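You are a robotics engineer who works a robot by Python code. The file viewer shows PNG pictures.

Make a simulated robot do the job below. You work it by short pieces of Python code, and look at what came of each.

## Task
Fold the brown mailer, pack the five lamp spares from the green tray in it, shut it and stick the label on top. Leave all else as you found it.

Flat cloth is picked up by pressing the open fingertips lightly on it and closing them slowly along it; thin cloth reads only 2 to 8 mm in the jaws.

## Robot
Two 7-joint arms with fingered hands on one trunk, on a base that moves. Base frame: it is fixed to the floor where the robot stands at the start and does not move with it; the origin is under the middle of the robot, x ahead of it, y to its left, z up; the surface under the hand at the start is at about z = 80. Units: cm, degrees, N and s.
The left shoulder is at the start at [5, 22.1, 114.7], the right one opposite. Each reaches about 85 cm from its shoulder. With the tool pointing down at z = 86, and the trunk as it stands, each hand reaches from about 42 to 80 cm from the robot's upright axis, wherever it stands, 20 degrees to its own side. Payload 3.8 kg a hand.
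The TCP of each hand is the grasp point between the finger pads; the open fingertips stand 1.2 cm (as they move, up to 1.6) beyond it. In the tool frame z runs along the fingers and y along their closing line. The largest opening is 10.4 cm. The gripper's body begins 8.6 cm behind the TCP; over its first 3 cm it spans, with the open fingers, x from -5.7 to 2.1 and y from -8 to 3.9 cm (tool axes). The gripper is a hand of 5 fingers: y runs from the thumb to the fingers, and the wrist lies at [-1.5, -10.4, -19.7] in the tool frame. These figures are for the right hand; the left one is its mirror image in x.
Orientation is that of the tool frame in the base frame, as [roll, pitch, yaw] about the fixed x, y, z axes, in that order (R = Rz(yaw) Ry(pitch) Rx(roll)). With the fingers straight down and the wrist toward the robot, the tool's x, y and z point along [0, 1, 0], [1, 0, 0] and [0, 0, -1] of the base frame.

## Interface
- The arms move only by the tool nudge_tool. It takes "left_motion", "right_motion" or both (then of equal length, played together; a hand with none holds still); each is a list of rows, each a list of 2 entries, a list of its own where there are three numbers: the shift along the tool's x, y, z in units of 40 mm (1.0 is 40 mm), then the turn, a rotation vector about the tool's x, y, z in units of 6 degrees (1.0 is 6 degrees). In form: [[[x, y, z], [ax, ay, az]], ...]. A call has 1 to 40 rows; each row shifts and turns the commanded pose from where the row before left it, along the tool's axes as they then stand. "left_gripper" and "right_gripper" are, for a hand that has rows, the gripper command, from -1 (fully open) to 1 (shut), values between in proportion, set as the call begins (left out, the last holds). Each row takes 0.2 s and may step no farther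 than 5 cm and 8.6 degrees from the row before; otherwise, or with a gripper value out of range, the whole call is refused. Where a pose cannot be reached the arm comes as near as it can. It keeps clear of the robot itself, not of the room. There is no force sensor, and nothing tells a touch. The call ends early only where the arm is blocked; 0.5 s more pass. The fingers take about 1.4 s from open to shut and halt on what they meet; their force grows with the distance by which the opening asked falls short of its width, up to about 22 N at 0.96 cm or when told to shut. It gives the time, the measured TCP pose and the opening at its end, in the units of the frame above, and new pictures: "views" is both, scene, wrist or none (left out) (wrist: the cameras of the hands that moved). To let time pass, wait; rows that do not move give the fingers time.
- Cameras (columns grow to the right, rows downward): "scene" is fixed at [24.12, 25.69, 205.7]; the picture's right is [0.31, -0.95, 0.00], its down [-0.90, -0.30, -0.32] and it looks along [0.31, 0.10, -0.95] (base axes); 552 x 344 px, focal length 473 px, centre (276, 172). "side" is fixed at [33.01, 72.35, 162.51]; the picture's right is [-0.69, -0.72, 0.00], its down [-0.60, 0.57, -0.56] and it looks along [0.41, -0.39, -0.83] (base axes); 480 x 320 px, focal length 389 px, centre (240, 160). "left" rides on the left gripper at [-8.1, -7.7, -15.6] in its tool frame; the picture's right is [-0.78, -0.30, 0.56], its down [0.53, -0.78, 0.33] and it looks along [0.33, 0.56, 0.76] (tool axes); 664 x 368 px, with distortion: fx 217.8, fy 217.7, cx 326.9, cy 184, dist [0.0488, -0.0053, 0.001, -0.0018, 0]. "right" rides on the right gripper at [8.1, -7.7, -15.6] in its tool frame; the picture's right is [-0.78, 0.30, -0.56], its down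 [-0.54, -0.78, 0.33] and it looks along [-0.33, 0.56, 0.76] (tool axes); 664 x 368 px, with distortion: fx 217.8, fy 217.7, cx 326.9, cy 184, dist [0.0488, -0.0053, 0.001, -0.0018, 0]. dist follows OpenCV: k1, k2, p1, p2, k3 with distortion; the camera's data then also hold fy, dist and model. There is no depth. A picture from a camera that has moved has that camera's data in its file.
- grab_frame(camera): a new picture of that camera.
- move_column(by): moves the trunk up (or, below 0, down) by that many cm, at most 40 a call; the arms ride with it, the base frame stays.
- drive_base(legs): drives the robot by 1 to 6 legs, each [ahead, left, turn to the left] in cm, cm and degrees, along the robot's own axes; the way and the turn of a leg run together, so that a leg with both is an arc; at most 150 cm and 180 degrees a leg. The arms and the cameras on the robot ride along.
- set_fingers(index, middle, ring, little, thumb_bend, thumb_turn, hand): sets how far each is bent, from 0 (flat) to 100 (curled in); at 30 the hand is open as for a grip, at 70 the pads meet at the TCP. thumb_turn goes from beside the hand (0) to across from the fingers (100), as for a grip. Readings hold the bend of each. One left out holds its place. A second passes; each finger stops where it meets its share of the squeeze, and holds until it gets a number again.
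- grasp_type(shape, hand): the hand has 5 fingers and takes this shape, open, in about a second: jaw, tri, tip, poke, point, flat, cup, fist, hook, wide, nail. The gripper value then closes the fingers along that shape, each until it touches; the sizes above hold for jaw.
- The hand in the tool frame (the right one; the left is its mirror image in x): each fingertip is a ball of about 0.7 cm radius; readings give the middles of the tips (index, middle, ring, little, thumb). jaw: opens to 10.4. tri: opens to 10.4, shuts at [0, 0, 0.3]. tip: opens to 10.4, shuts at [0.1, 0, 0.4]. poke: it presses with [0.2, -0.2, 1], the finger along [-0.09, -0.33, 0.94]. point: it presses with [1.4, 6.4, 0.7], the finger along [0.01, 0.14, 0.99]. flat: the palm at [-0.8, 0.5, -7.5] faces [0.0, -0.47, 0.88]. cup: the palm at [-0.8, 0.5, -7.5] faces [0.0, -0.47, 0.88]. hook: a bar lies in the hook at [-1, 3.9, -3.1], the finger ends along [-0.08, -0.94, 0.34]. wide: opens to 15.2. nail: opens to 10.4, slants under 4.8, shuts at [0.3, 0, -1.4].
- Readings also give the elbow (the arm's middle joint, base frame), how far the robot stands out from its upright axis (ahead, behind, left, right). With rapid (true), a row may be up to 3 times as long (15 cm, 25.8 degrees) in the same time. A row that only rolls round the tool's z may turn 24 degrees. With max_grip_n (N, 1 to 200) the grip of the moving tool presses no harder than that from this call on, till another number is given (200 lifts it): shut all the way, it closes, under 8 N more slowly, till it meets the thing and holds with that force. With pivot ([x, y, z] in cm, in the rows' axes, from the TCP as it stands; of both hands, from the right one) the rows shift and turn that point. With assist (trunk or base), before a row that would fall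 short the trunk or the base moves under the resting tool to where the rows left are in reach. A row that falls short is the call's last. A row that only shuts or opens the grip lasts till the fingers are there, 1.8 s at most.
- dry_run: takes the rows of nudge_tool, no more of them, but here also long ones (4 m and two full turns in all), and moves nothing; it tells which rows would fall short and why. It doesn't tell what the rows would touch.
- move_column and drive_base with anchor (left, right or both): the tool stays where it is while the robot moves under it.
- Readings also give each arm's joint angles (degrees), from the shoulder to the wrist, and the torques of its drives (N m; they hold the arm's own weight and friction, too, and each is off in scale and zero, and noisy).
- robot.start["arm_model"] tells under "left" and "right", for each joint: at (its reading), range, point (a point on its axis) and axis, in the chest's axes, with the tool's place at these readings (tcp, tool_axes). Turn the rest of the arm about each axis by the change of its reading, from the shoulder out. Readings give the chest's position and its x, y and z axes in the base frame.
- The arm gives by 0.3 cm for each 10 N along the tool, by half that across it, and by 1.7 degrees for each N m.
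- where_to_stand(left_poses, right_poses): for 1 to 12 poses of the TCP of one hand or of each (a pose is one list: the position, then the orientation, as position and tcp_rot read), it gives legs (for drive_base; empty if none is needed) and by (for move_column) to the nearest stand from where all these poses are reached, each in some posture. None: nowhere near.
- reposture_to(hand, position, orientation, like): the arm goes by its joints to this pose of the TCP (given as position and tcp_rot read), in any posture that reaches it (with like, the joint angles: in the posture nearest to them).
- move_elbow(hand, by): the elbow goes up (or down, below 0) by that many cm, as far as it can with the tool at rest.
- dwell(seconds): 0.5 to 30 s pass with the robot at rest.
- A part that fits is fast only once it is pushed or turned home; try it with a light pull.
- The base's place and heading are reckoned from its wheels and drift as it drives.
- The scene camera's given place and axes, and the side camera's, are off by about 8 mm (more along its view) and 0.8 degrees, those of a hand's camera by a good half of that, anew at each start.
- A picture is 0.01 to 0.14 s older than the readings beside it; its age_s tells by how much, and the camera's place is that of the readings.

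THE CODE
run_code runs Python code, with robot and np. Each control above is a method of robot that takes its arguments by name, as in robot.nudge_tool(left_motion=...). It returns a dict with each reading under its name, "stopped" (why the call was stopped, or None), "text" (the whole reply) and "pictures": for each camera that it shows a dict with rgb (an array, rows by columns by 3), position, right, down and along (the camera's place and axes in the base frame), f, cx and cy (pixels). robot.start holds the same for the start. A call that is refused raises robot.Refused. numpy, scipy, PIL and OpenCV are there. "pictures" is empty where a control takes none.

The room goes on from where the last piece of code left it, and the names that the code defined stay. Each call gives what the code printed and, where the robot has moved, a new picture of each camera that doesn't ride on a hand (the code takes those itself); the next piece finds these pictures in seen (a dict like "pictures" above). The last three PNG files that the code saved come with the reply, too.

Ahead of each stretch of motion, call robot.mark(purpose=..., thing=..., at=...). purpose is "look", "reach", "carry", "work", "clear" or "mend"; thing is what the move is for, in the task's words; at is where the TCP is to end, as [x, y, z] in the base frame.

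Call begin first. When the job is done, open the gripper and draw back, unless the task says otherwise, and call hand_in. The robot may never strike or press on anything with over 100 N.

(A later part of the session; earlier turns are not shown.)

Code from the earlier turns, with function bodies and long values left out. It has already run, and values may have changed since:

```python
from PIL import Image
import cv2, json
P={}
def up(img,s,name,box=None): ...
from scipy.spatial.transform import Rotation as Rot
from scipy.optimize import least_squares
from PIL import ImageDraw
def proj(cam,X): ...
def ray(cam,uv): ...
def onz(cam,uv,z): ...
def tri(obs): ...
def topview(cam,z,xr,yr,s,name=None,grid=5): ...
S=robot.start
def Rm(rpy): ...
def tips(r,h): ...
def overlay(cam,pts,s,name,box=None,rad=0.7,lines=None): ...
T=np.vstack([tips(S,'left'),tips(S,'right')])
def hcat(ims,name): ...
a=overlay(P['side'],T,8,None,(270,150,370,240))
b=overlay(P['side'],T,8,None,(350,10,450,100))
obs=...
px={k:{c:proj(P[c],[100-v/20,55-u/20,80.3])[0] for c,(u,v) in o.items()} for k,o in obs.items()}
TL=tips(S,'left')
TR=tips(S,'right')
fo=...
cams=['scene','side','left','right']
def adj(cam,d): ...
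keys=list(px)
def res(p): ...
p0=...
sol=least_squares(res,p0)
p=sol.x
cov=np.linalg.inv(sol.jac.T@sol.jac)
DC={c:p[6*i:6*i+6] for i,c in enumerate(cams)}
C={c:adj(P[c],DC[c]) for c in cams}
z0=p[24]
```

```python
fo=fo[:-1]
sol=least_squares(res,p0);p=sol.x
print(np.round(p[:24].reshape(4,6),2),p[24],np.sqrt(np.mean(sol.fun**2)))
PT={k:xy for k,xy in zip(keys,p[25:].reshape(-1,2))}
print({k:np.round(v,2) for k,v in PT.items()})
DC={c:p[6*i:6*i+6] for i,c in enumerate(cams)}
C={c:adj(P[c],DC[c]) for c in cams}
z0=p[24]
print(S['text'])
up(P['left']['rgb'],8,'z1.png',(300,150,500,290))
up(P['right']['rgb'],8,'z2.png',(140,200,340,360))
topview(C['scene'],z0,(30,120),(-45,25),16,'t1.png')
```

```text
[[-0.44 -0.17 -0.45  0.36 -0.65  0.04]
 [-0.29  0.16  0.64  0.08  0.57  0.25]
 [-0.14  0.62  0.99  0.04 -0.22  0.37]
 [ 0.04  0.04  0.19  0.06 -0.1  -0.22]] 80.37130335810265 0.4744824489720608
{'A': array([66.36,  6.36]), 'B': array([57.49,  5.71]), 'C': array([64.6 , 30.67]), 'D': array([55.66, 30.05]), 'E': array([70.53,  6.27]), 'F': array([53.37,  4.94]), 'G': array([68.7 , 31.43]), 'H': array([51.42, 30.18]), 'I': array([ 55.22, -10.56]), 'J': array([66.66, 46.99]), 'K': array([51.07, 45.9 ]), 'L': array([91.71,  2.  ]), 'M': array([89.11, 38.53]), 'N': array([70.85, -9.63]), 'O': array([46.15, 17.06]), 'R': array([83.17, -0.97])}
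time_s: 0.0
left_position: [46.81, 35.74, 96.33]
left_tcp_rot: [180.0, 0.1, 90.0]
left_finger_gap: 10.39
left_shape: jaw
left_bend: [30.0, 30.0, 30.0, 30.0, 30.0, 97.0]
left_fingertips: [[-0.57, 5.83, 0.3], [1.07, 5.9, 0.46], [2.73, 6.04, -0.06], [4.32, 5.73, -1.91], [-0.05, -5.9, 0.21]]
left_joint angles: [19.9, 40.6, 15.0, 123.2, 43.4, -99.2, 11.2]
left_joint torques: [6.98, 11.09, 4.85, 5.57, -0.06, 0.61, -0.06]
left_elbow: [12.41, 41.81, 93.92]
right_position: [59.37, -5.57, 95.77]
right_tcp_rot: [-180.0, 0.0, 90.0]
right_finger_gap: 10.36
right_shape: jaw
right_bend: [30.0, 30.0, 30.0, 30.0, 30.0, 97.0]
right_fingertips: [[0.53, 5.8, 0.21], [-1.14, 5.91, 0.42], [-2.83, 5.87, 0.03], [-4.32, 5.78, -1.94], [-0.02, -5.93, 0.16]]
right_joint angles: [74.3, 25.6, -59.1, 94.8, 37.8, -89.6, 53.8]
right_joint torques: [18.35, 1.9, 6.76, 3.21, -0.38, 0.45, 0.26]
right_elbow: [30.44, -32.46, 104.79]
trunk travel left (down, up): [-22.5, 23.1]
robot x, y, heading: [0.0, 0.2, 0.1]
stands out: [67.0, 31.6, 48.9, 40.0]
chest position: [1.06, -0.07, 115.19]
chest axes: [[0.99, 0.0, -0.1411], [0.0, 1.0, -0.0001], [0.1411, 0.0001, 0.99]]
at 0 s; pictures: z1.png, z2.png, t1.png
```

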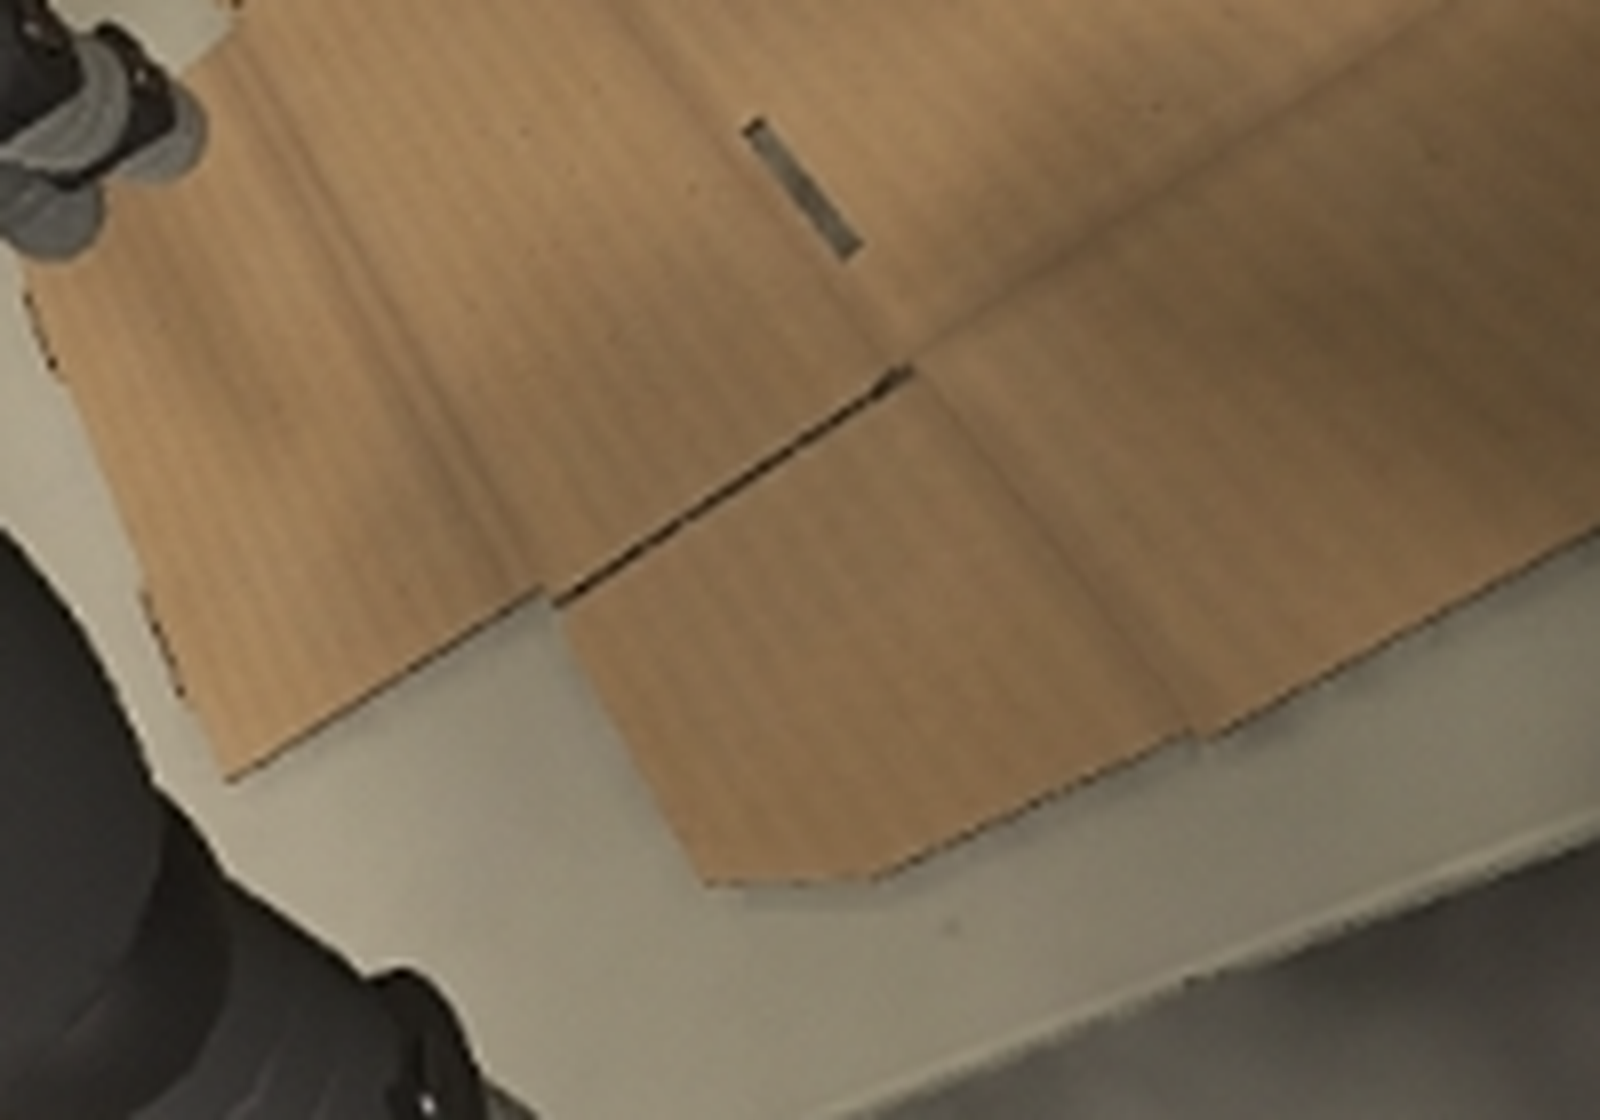

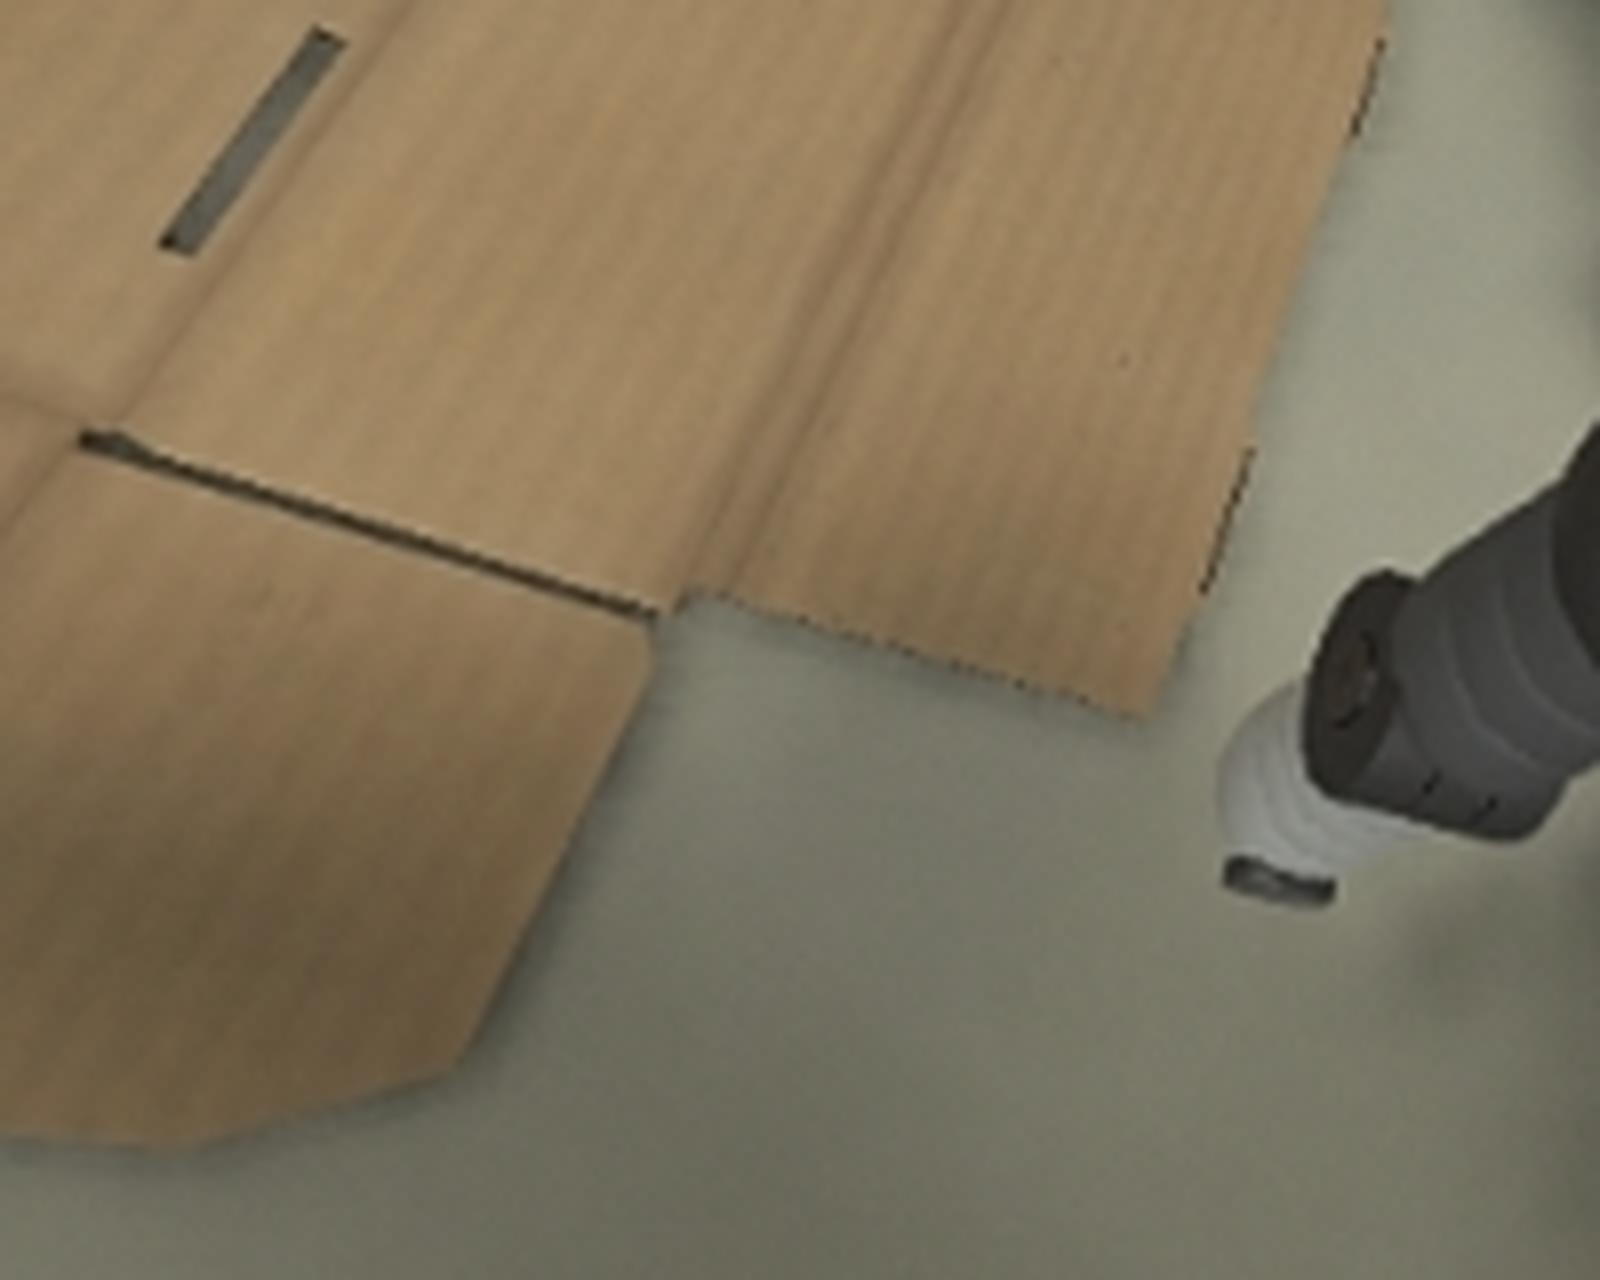

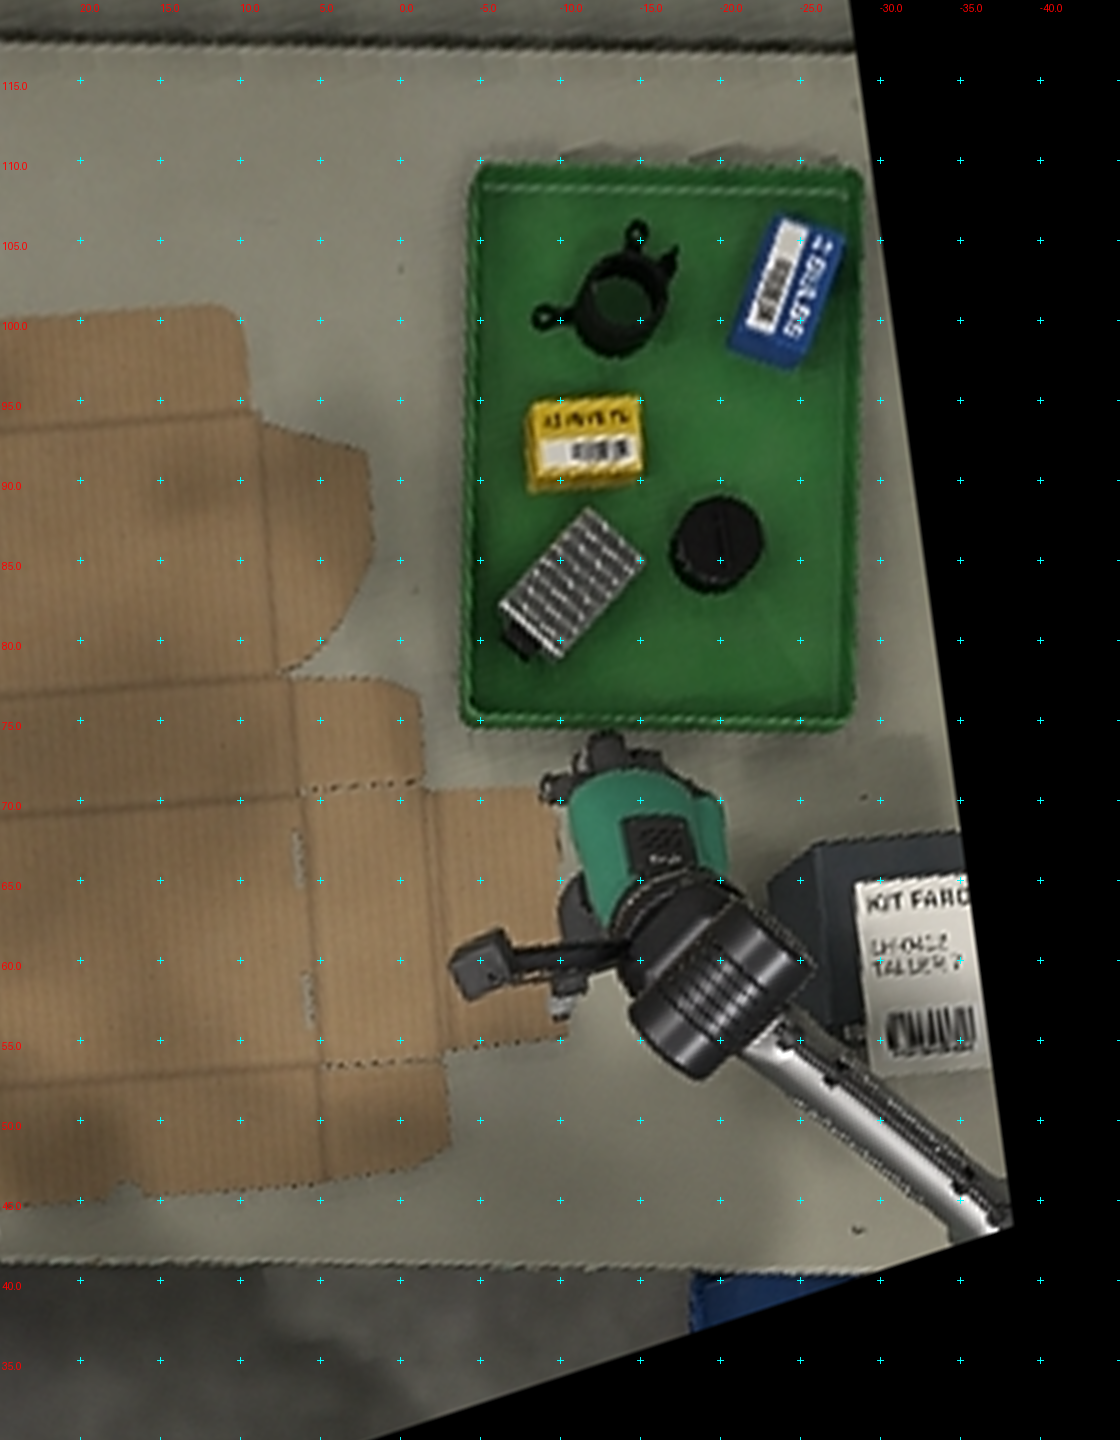

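```python
lib=r'''
import numpy as np
from scipy.spatial.transform import Rotation as Rot, Slerp
def Rz(a): return Rot.from_euler('z',a,degrees=True).as_matrix()
def Ry(a): return Rot.from_euler('y',a,degrees=True).as_matrix()
def Rx(a): return Rot.from_euler('x',a,degrees=True).as_matrix()
def H(R=np.eye(3),p=(0,0,0)):
    T=np.eye(4);T[:3,:3]=R;T[:3,3]=p;return T
def tf(T,X): return np.array(X,float)@T[:3,:3].T+T[:3,3]
def hinge(p,ax,a):
    R=Rot.from_rotvec(np.radians(a)*np.array(ax,float)).as_matrix();p=np.array(p,float);return H(R,p-R@p)
U=8.45;V=12.78;VE=12.55;HF=7.4;HB=7.55;LID=16.55;TK=6.95;VL=11.45;HO=7.55;SP=0.75;HI=7.3
def panels(a):
    g=lambda k:a.get(k,0.)
    out={}
    def add(n,T,pts): out[n]=(T,tf(T,[[x,y,0] for x,y in pts]))
    I=np.eye(4)
    add('base',I,[(-U,-V),(U,-V),(U,V),(-U,V)])
    F=hinge((-U,0,0),(0,1,0),g('F'));add('F',F,[(-U,-VE),(-U,VE),(-U-HF,VE),(-U-HF,-VE)])
    B=hinge((U,0,0),(0,-1,0),g('B'));add('B',B,[(U,-VE),(U,VE),(U+HB,VE),(U+HB,-VE)])
    x1=U+HB;x2=x1+LID
    L=B@hinge((x1,0,0),(0,-1,0),g('L'));add('L',L,[(x1,-VL),(x1,VL),(x2,VL),(x2,-VL)])
    K=L@hinge((x2,0,0),(0,-1,0),g('T'));add('T',K,[(x2,-11.1),(x2,11.1),(x2+TK-1.3,11.1),(x2+TK,9.6),(x2+TK,-9.6),(x2+TK-1.3,-11.1)])
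    for s,n in((1,'l'),(-1,'r')):
        for M,k,sx in((F,'F',-1),(B,'B',1)):
            E=M@hinge((0,s*VE,0),(s,0,0),g(k+n))
            add(k+n,E,[(sx*(U+.25),s*VE),(sx*(U+.25),s*(VE+7.85)),(sx*(U+5.6),s*(VE+7.85)),(sx*(U+6.8),s*(VE+5.4)),(sx*(U+7.25),s*VE)])
        D=L@hinge((0,s*VL,0),(s,0,0),g('D'+n))
        add('D'+n,D,[(x1+.2,s*VL),(x1+.8,s*(VL+2)),(x1+2.4,s*(VL+3.8)),(x1+4.6,s*(VL+5.4)),(x1+7.3,s*(VL+6.7)),(x1+13.6,s*(VL+6.7)),(x2-.7,s*VL)])
        O=hinge((0,s*V,0),(s,0,0),g('O'+n));add('O'+n,O,[(-U-.1,s*V),(U+.1,s*V),(U+.1,s*(V+HO)),(-U-.1,s*(V+HO))])
        S_=O@hinge((0,s*(V+HO),0),(s,0,0),g('I'+n)/2);y1=V+HO;y2=y1+SP
        add('S'+n,S_,[(-8.15,s*y1),(8.15,s*y1),(8.15,s*y2),(-8.15,s*y2)])
        N=S_@hinge((0,s*y2,0),(s,0,0),g('I'+n)/2)
        add('I'+n,N,[(-8.15,s*y2),(8.15,s*y2),(7.8,s*(y2+HI)),(-7.8,s*(y2+HI))])
    return out
'''
exec(lib)
cen=np.mean([PT[k] for k in 'ABCD'],0);dv=PT['C']+PT['D']-PT['A']-PT['B'];yaw=np.degrees(np.arctan2(-dv[0],dv[1]));print(cen,yaw)
BX=H(Rz(yaw),[*cen,80.3])
for k,v in PT.items():print(k,np.round(tf(np.linalg.inv(BX),[*v,80.3]),2))
def boxlines(BX,a): return [np.vstack([tf(BX,p),tf(BX,p[:1])]) for T,p in panels(a).values()]
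overlay(C['left'],[],2.5,'o1.png',lines=boxlines(BX,{}));overlay(C['right'],[],2.5,'o2.png',lines=boxlines(BX,{}));overlay(C['side'],[],5,'o3.png',(170,50,420,270),lines=boxlines(BX,{}))
```

```text
[61.02602564 18.19545297] 4.220411353054074
A [  4.45 -12.19   0.  ]
B [ -4.45 -12.19   0.  ]
C [ 4.48 12.17  0.  ]
D [-4.48 12.21  0.  ]
E [  8.6  -12.59   0.  ]
F [ -8.61 -12.66   0.  ]
G [ 8.62 12.64  0.  ]
H [-8.69 12.66  0.  ]
I [ -7.9  -28.25   0.  ]
J [ 7.74 28.31  0.  ]
K [-7.89 28.36  0.  ]
L [ 29.41 -18.41   0.  ]
M [29.51 18.22  0.  ]
N [  7.75 -28.47   0.  ]
O [-14.92  -0.04   0.  ]
R [ 20.68 -20.74   0.  ]
at 0 s; pictures: o1.png, o2.png, o3.png
```

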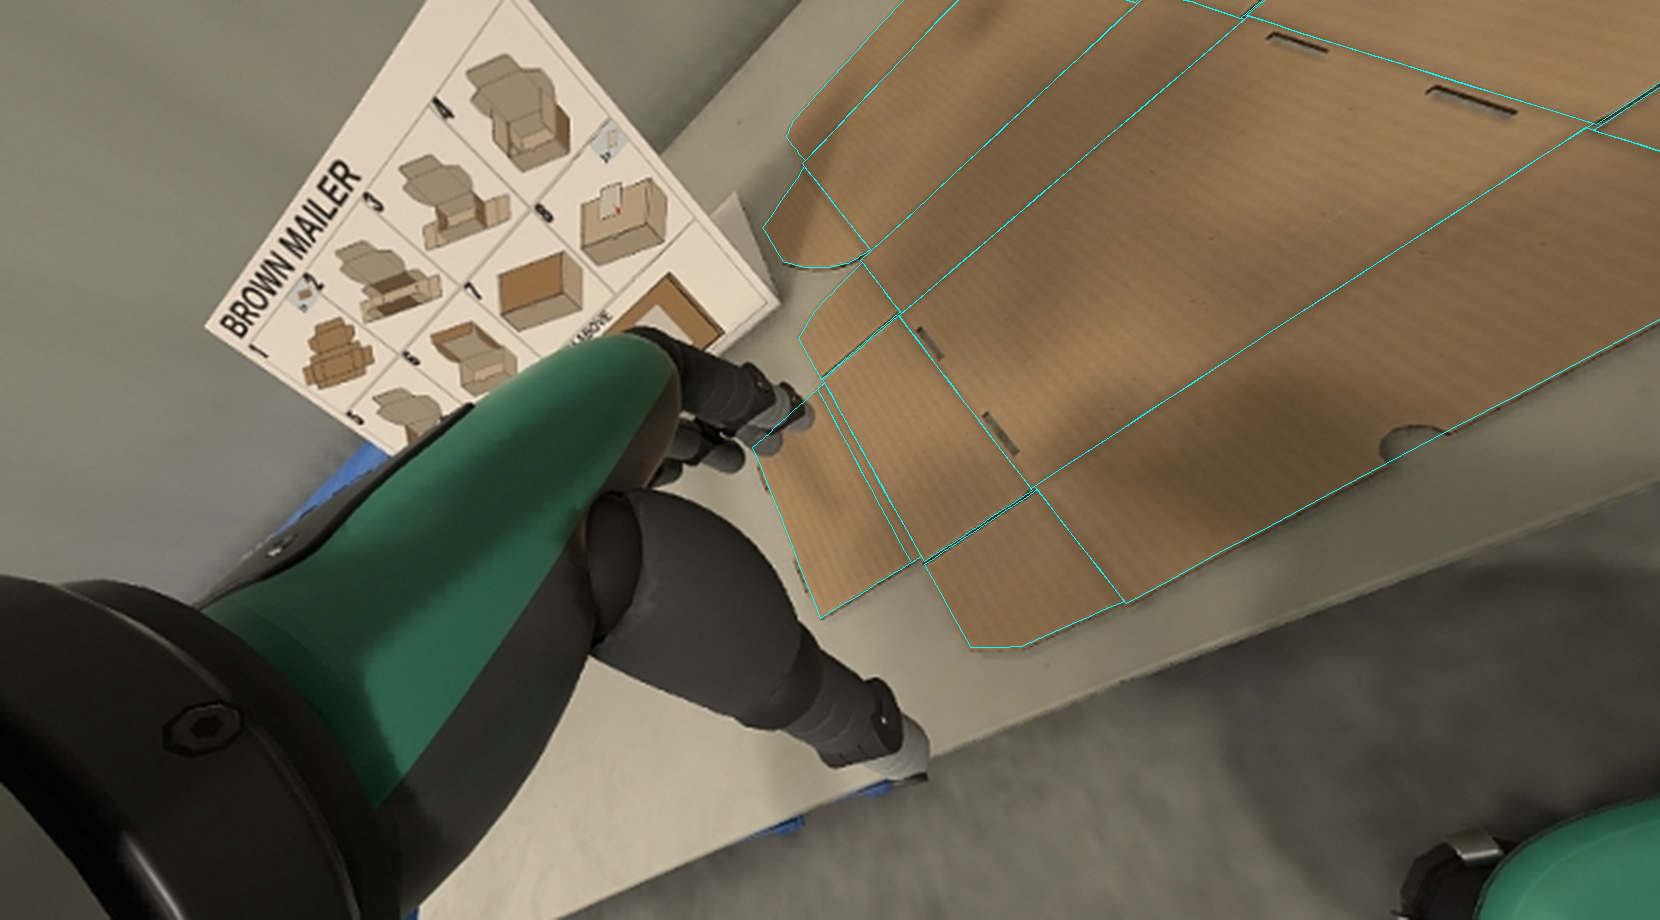

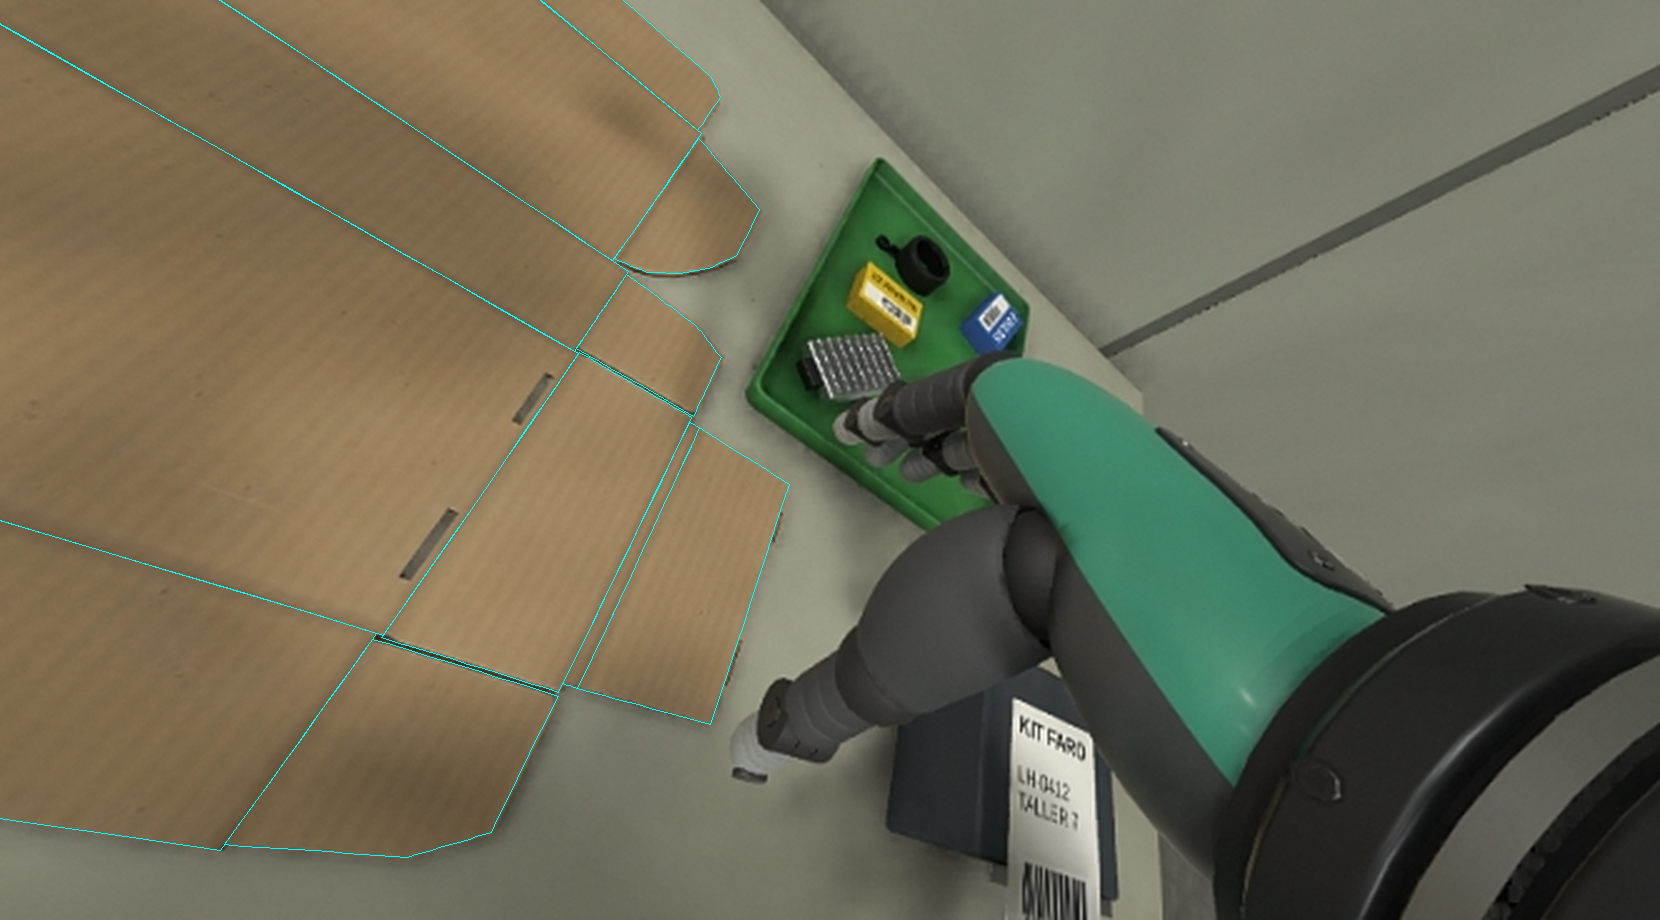

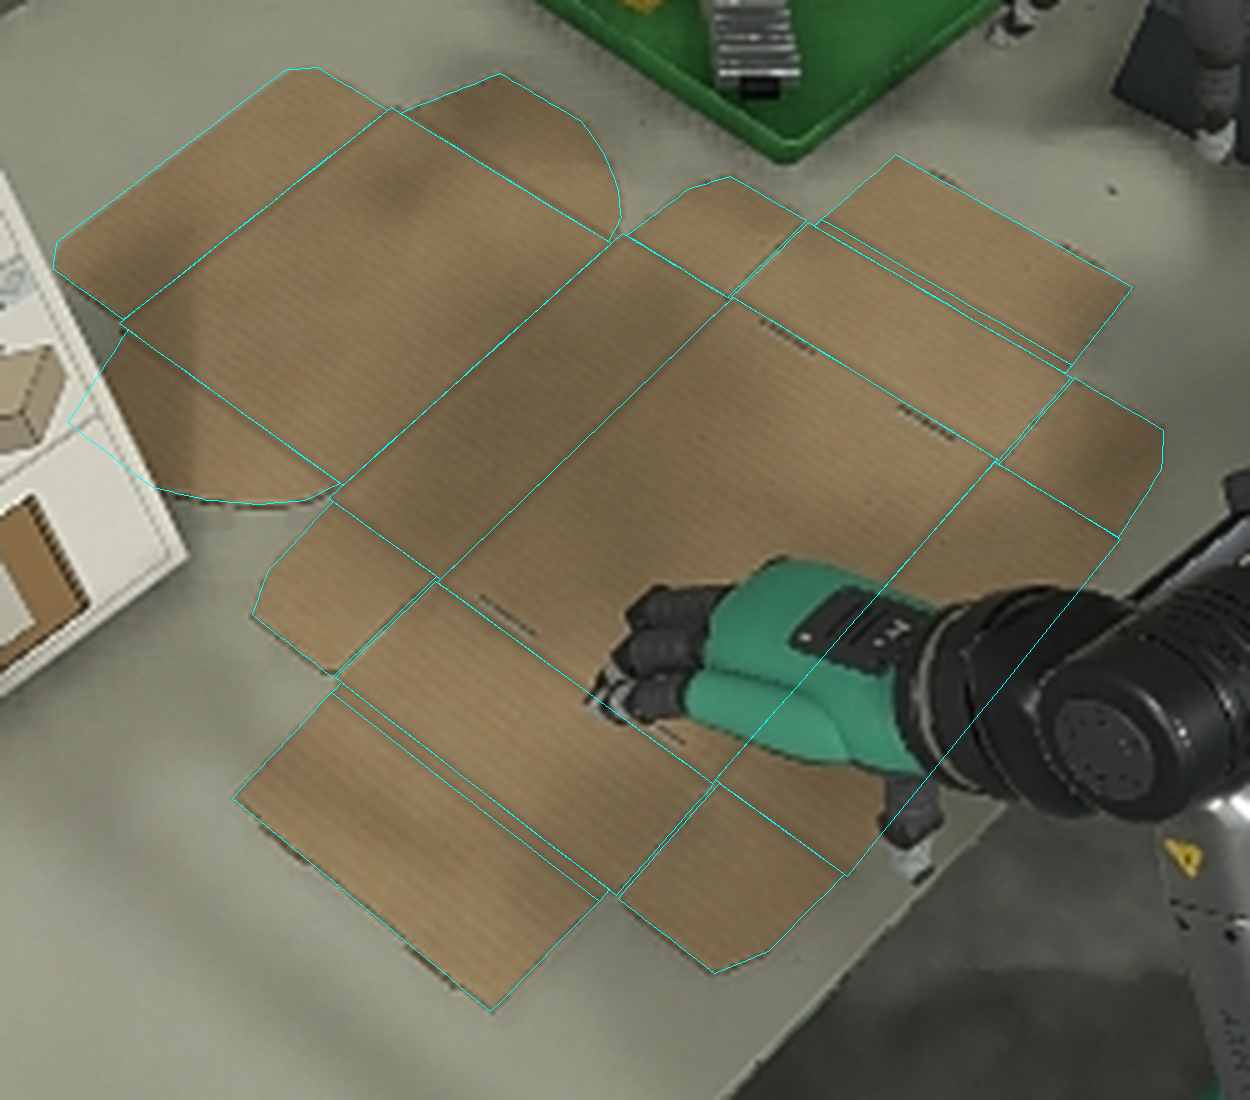

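```python
lib2=r'''
AM=robot.start['arm_model']
def chestT(r):
    A=np.array(r['chest axes']).T;u,s,vt=np.linalg.svd(A);return H(u@vt,r['chest position'])
def _ax(h):
    m=AM[h];ax=np.array(m['axis']);ax/=np.linalg.norm(ax,axis=1)[:,None]
    A=np.array(m['tool_axes']).T;u,s,vt=np.linalg.svd(A)
    return np.array(m['at']),np.array(m['point']),ax,H(u@vt,m['tcp']),np.array(m['range'])
AX={h:_ax(h) for h in('left','right')}
def rodr(a,t):
    c,s=np.cos(t),np.sin(t);K=np.array([[0,-a[2],a[1]],[a[2],0,-a[0]],[-a[1],a[0],0]]);return np.eye(3)+s*K+(1-c)*K@K
def fk(h,q,CH,full=False):
    q0,pt,ax,T0,rg=AX[h];T=CH.copy();Ps=[];As=[]
    for i in range(7):
        Ps.append(T[:3,:3]@pt[i]+T[:3,3]);As.append(T[:3,:3]@ax[i])
        R=rodr(ax[i],np.radians(q[i]-q0[i]));T=T@H(R,pt[i]-R@pt[i])
    T=T@T0
    return (T,np.array(Ps),np.array(As)) if full else T
def ik(h,T,CH,q,it=150,marg=3,center=0.02):
    rg=AX[h][4];lo=rg[:,0]+marg;hi=rg[:,1]-marg;q=np.clip(np.array(q,float),lo,hi);mid=(lo+hi)/2
    for k in range(it):
        Tc,Ps,As=fk(h,q,CH,True)
        e=np.r_[T[:3,3]-Tc[:3,3],20*Rot.from_matrix(T[:3,:3]@Tc[:3,:3].T).as_rotvec()]
        if np.linalg.norm(e)<0.02 and k>5:break
        J=np.vstack([np.cross(As,Tc[:3,3]-Ps).T,20*As.T])
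        fr=np.ones(7,bool)
        for _ in range(3):
            Jf=J*fr;Ji=Jf.T@np.linalg.inv(Jf@Jf.T+1.0*np.eye(6))
            x=(q-mid)/((hi-lo)/2)
            dq=np.degrees(Ji@e+(np.eye(7)-Ji@Jf)@(-center*x**5*fr)*(k<it-30))
            bl=((q<=lo+1e-6)&(dq<0))|((q>=hi-1e-6)&(dq>0))
            if not (bl&fr).any():break
            fr&=~bl
        m=np.abs(dq).max()
        if m>12:dq*=12/m
        q=np.clip(q+dq,lo,hi)
    return q,np.linalg.norm(e)
R0=np.array([[0,1,0],[1,0,0],[0,0,-1.]])
def ori(yaw=0,pitch=0,roll=0):
    # yaw about base z; pitch>0 tips the tool z forward (toward tool y); roll about the forward axis
    return Rz(yaw)@Rx(roll)@Ry(-pitch)@R0
def rpy(R): return Rot.from_matrix(R).as_euler('xyz',degrees=True)
def poseof(r,h): return H(Rm(r[h+'_tcp_rot']),r[h+'_position'])
'''
exec(lib2)
CH=chestT(S)
print(fk('left',S['left_joint angles'],CH)[:3,3],S['left_position'])
for h in('left','right'):
    T,Ps,As=fk(h,S[h+'_joint angles'],CH,True);print(np.round(Ps,1)); print(np.round(tf(np.linalg.inv(T),Ps[4:]),1),np.round(As[6]@T[:3,:3],2))
def test(h,p,R,CH,q=None):
    q,e=ik(h,H(R,p),CH,S[h+'_joint angles'] if q is None else q)
    return np.round(q),round(e,1),np.round(fk(h,q,CH,True)[1][3])
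for dx,dy in((0,18),(8,18),(14,18)):
    CH2=H(np.eye(3),(dx,dy,0))@CH
    print('stand',dx,dy)
    for yaw in(0,45,90,120):
        for pitch in(-20,0,30,50):
            print(yaw,pitch,test('right',(61,2,84),ori(yaw,pitch),CH2))
```

```text
[46.74222661 35.77277155 96.33069473] [46.81, 35.74, 96.33]
[[  5.   15.1 114.6]
 [  5.   22.  114.6]
 [  6.4  27.7 108.1]
 [ 12.2  41.6  94. ]
 [ 21.2  41.5 100.2]
 [ 36.3  37.3 116.1]
 [ 39.6  37.3 111.7]]
[[  5.8 -25.5  -3.9]
 [  1.5 -10.5 -19.7]
 [  1.5  -7.1 -15.3]] [ 0.  -0.6 -0.8]
[[  5.  -15.3 114.7]
 [  5.  -22.2 114.7]
 [ 12.2 -26.  111.5]
 [ 30.7 -32.5 105. ]
 [ 38.3 -25.1 107.6]
 [ 48.9  -7.1 115.4]
 [ 52.2  -7.1 111. ]]
[[-19.5 -21.1 -11.9]
 [ -1.5 -10.4 -19.7]
 [ -1.5  -7.1 -15.3]] [-0.   0.6  0.8]
stand 0 18
0 -20 (array([ 70.,  28., -58.,  71.,  52., -83.,  34.]), np.float64(0.0), array([ 29., -16., 103.]))
0 0 (array([ 62.,  39., -60.,  93.,  36., -70.,  48.]), np.float64(0.0), array([ 25., -21., 102.]))
0 30 (array([ 49.,  48., -64., 107.,  -7., -55.,  77.]), np.float64(0.0), array([ 20., -24.,  99.]))
0 50 (array([ 41.,  46., -66., 103., -45., -53., 101.]), np.float64(0.0), array([ 18., -23.,  97.]))
45 -20 (array([ 73.,  28., -61.,  64.,  67., -79., -15.]), np.float64(0.0), array([ 30., -15., 105.]))
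45 0 (array([ 64.,  41., -57.,  81.,  73., -58., -15.]), np.float64(0.0), array([ 25., -22., 103.]))
45 30 (array([ 54.,  55., -62.,  89., 110., -19., -48.]), np.float64(0.0), array([ 20., -26., 102.]))
45 50 (array([ 54.,  56., -73.,  84.,  26.,  25.,  37.]), np.float64(0.0), array([ 19., -27., 102.]))
90 -20 (array([ 78.,  22., -64.,  53.,  80., -85., -65.]), np.float64(0.0), array([ 32., -13., 106.]))
90 0 (array([ 73.,  27., -55.,  50.,  94., -82., -76.]), np.float64(0.0), array([ 30., -15., 104.]))
90 30 (array([  70.,   21.,  -45.,   25.,  116.,  -89., -101.]), np.float64(0.0), array([ 31., -13., 104.]))
90 50 (array([  72.,   16.,  -33.,    5.,  121., -100., -113.]), np.float64(2.2), array([ 32., -10., 104.]))
120 -20 (array([ 81.,  18., -67.,  45.,  83., -92., -96.]), np.float64(0.0), array([ 33., -10., 107.]))
120 0 (array([  84.,   10.,  -59.,   18.,   92.,  -99., -114.]), np.float64(1.0), array([ 34.,  -7., 109.]))
120 30 (array([  78.,   16.,  -47.,   18.,  106., -109., -115.]), np.float64(6.0), array([ 33., -10., 106.]))
120 50 (array([  77.,   13.,  -41.,    5.,  115., -112., -116.]), np.float64(8.5), array([ 33.,  -9., 107.]))
stand 8 18
0 -20 (array([ 62.,  40., -57.,  96.,  52., -88.,  45.]), np.float64(0.0), array([ 33., -21., 102.]))
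0 0 (array([ 55.,  49., -60., 113.,  34., -75.,  57.]), np.float64(0.0), array([ 29., -25., 102.]))
0 30 (array([ 44.,  57., -67., 123., -13., -62.,  83.]), np.float64(0.0), array([ 25., -27., 100.]))
0 50 (array([ 37.,  55., -71., 118., -49., -63., 104.]), np.float64(0.0), array([ 23., -26.,  98.]))
45 -20 (array([ 66.,  41., -60.,  91.,  67., -80.,  -3.]), np.float64(0.0), array([ 34., -21., 103.]))
45 0 (array([ 57.,  54., -57., 103.,  69., -56.,  -4.]), np.float64(0.0), array([ 28., -26., 103.]))
45 30 (array([ 60.,  69., -78., 108., 108.,  -6., -40.]), np.float64(0.0), array([ 24., -31., 107.]))
45 50 (array([ 20.,  59., -39., 102.,   3.,  19.,  48.]), np.float64(0.0), array([ 19., -28.,  99.]))
90 -20 (array([ 70.,  37., -64.,  83.,  80., -84., -50.]), np.float64(0.0), array([ 36., -20., 104.]))
90 0 (array([ 63.,  43., -55.,  82.,  96., -76., -63.]), np.float64(0.0), array([ 33., -22., 103.]))
90 30 (array([ 51.,  42., -43.,  69., 123., -76., -87.]), np.float64(0.0), array([ 30., -22.,  99.]))
90 50 (array([  47.,   34.,  -35.,   53.,  135.,  -87., -100.]), np.float64(0.0), array([ 31., -19.,  97.]))
120 -20 (array([ 73.,  35., -67.,  79.,  85., -91., -80.]), np.float64(0.0), array([ 37., -18., 105.]))
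120 0 (array([ 70.,  32., -59.,  64.,  99., -95., -93.]), np.float64(0.0), array([ 37., -18., 104.]))
120 30 (array([  79.,   15.,  -75.,   12.,  133., -112., -120.]), np.float64(0.1), array([ 41.,  -9., 106.]))
120 50 (array([  75.,   21.,  -88.,   18.,  161., -112., -119.]), np.float64(3.3), array([ 39., -12., 104.]))
stand 14 18
0 -20 (array([ 57.,  47., -56., 111.,  52., -90.,  52.]), np.float64(0.0), array([ 36., -24., 102.]))
0 0 (array([ 51.,  56., -60., 126.,  31., -77.,  64.]), np.float64(0.0), array([ 33., -27., 102.]))
0 30 (array([ 40.,  63., -70., 133., -19., -68.,  88.]), np.float64(0.0), array([ 28., -29., 102.]))
0 50 (array([ 33.,  60., -77., 127., -54., -70., 105.]), np.float64(0.0), array([ 27., -28., 100.]))
45 -20 (array([ 61.,  49., -60., 107.,  66., -80.,   5.]), np.float64(0.0), array([ 37., -25., 103.]))
45 0 (array([ 52.,  63., -57., 117.,  66., -53.,   4.]), np.float64(0.0), array([ 31., -29., 105.]))
45 30 (array([ 52.,  78., -75., 120.,  45.,  -2.,  20.]), np.float64(0.0), array([ 26., -32., 109.]))
45 50 (array([ -6.,  55., -16., 113., -20.,  19.,  63.]), np.float64(0.0), array([ 18., -28.,  97.]))
90 -20 (array([ 66.,  46., -63., 100.,  80., -83., -42.]), np.float64(0.0), array([ 38., -23., 104.]))
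90 0 (array([ 57.,  53., -55.,  98.,  97., -71., -57.]), np.float64(0.0), array([ 35., -26., 103.]))
90 30 (array([ 41.,  53., -43.,  87., 127., -69., -86.]), np.float64(0.0), array([ 31., -26., 100.]))
90 50 (array([ 33.,  44., -33.,  74., 139., -79., -99.]), np.float64(0.0), array([ 31., -23.,  96.]))
120 -20 (array([ 69.,  43., -66.,  96.,  86., -90., -72.]), np.float64(0.0), array([ 40., -22., 104.]))
120 0 (array([ 63.,  43., -57.,  85., 101., -91., -85.]), np.float64(0.0), array([ 39., -22., 103.]))
120 30 (array([  58.,   35.,  -48.,   59.,  120., -103., -100.]), np.float64(0.0), array([ 40., -19., 100.]))
120 50 (array([  72.,   28.,  -87.,   32.,  161., -112., -118.]), np.float64(0.0), array([ 43., -15., 103.]))
at 0 s; pictures: none, as the robot has not moved
```

```python
def planeview(cam,T,ar,br,s,name=None,grid=2,pts=None):
    # plane T: columns 0 (picture right) and 1 (picture down), origin
    a=np.arange(ar[0],ar[1],1/s);b=np.arange(br[0],br[1],1/s);A,B=np.meshgrid(a,b)
    X=T[:3,3]+A.reshape(-1,1)*T[:3,0]+B.reshape(-1,1)*T[:3,1]
    uv=proj(cam,X).astype(np.float32)-0.5
    im=Image.fromarray(cv2.remap(cam['rgb'],uv[:,0].reshape(A.shape),uv[:,1].reshape(A.shape),cv2.INTER_CUBIC));d=ImageDraw.Draw(im)
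    for x in np.arange(np.ceil(ar[0]/grid)*grid,ar[1],grid):
        d.text(((x-ar[0])*s,2),'%g'%x,fill='red')
        for y in np.arange(np.ceil(br[0]/grid)*grid,br[1],grid):
            u,v=(x-ar[0])*s,(y-br[0])*s;d.line([u-3,v,u+3,v],fill='cyan');d.line([u,v-3,u,v+3],fill='cyan')
    for y in np.arange(np.ceil(br[0]/grid)*grid,br[1],grid): d.text((2,(y-br[0])*s),'%g'%y,fill='red')
    if name: im.save(name)
    return im
def yzplane(T,x): 
    return T@H(np.array([[0,0,1],[1,0,0],[0,1,0]]),(x,0,0))
TRp=poseof(S,'right');TLp=poseof(S,'left')
def gam(c,g=0.55):
    c=dict(c);c['rgb']=(255*(c['rgb']/255.)**g).astype(np.uint8);return c
a=planeview(gam(C['side']),yzplane(TRp,0.6),(-16,10),(-26,4),30)
b=planeview(gam(C['right']),yzplane(TRp,0.6),(-16,10),(-26,4),30)
hcat([a,b],'o1.png')
a=planeview(gam(C['side']),yzplane(TLp,4.3),(-16,10),(-26,4),30)
b=planeview(gam(C['scene']),yzplane(TRp,0.6),(-16,10),(-26,4),30)
hcat([a,b],'o2.png')
```

```text
at 0 s; pictures: o1.png, o2.png
```

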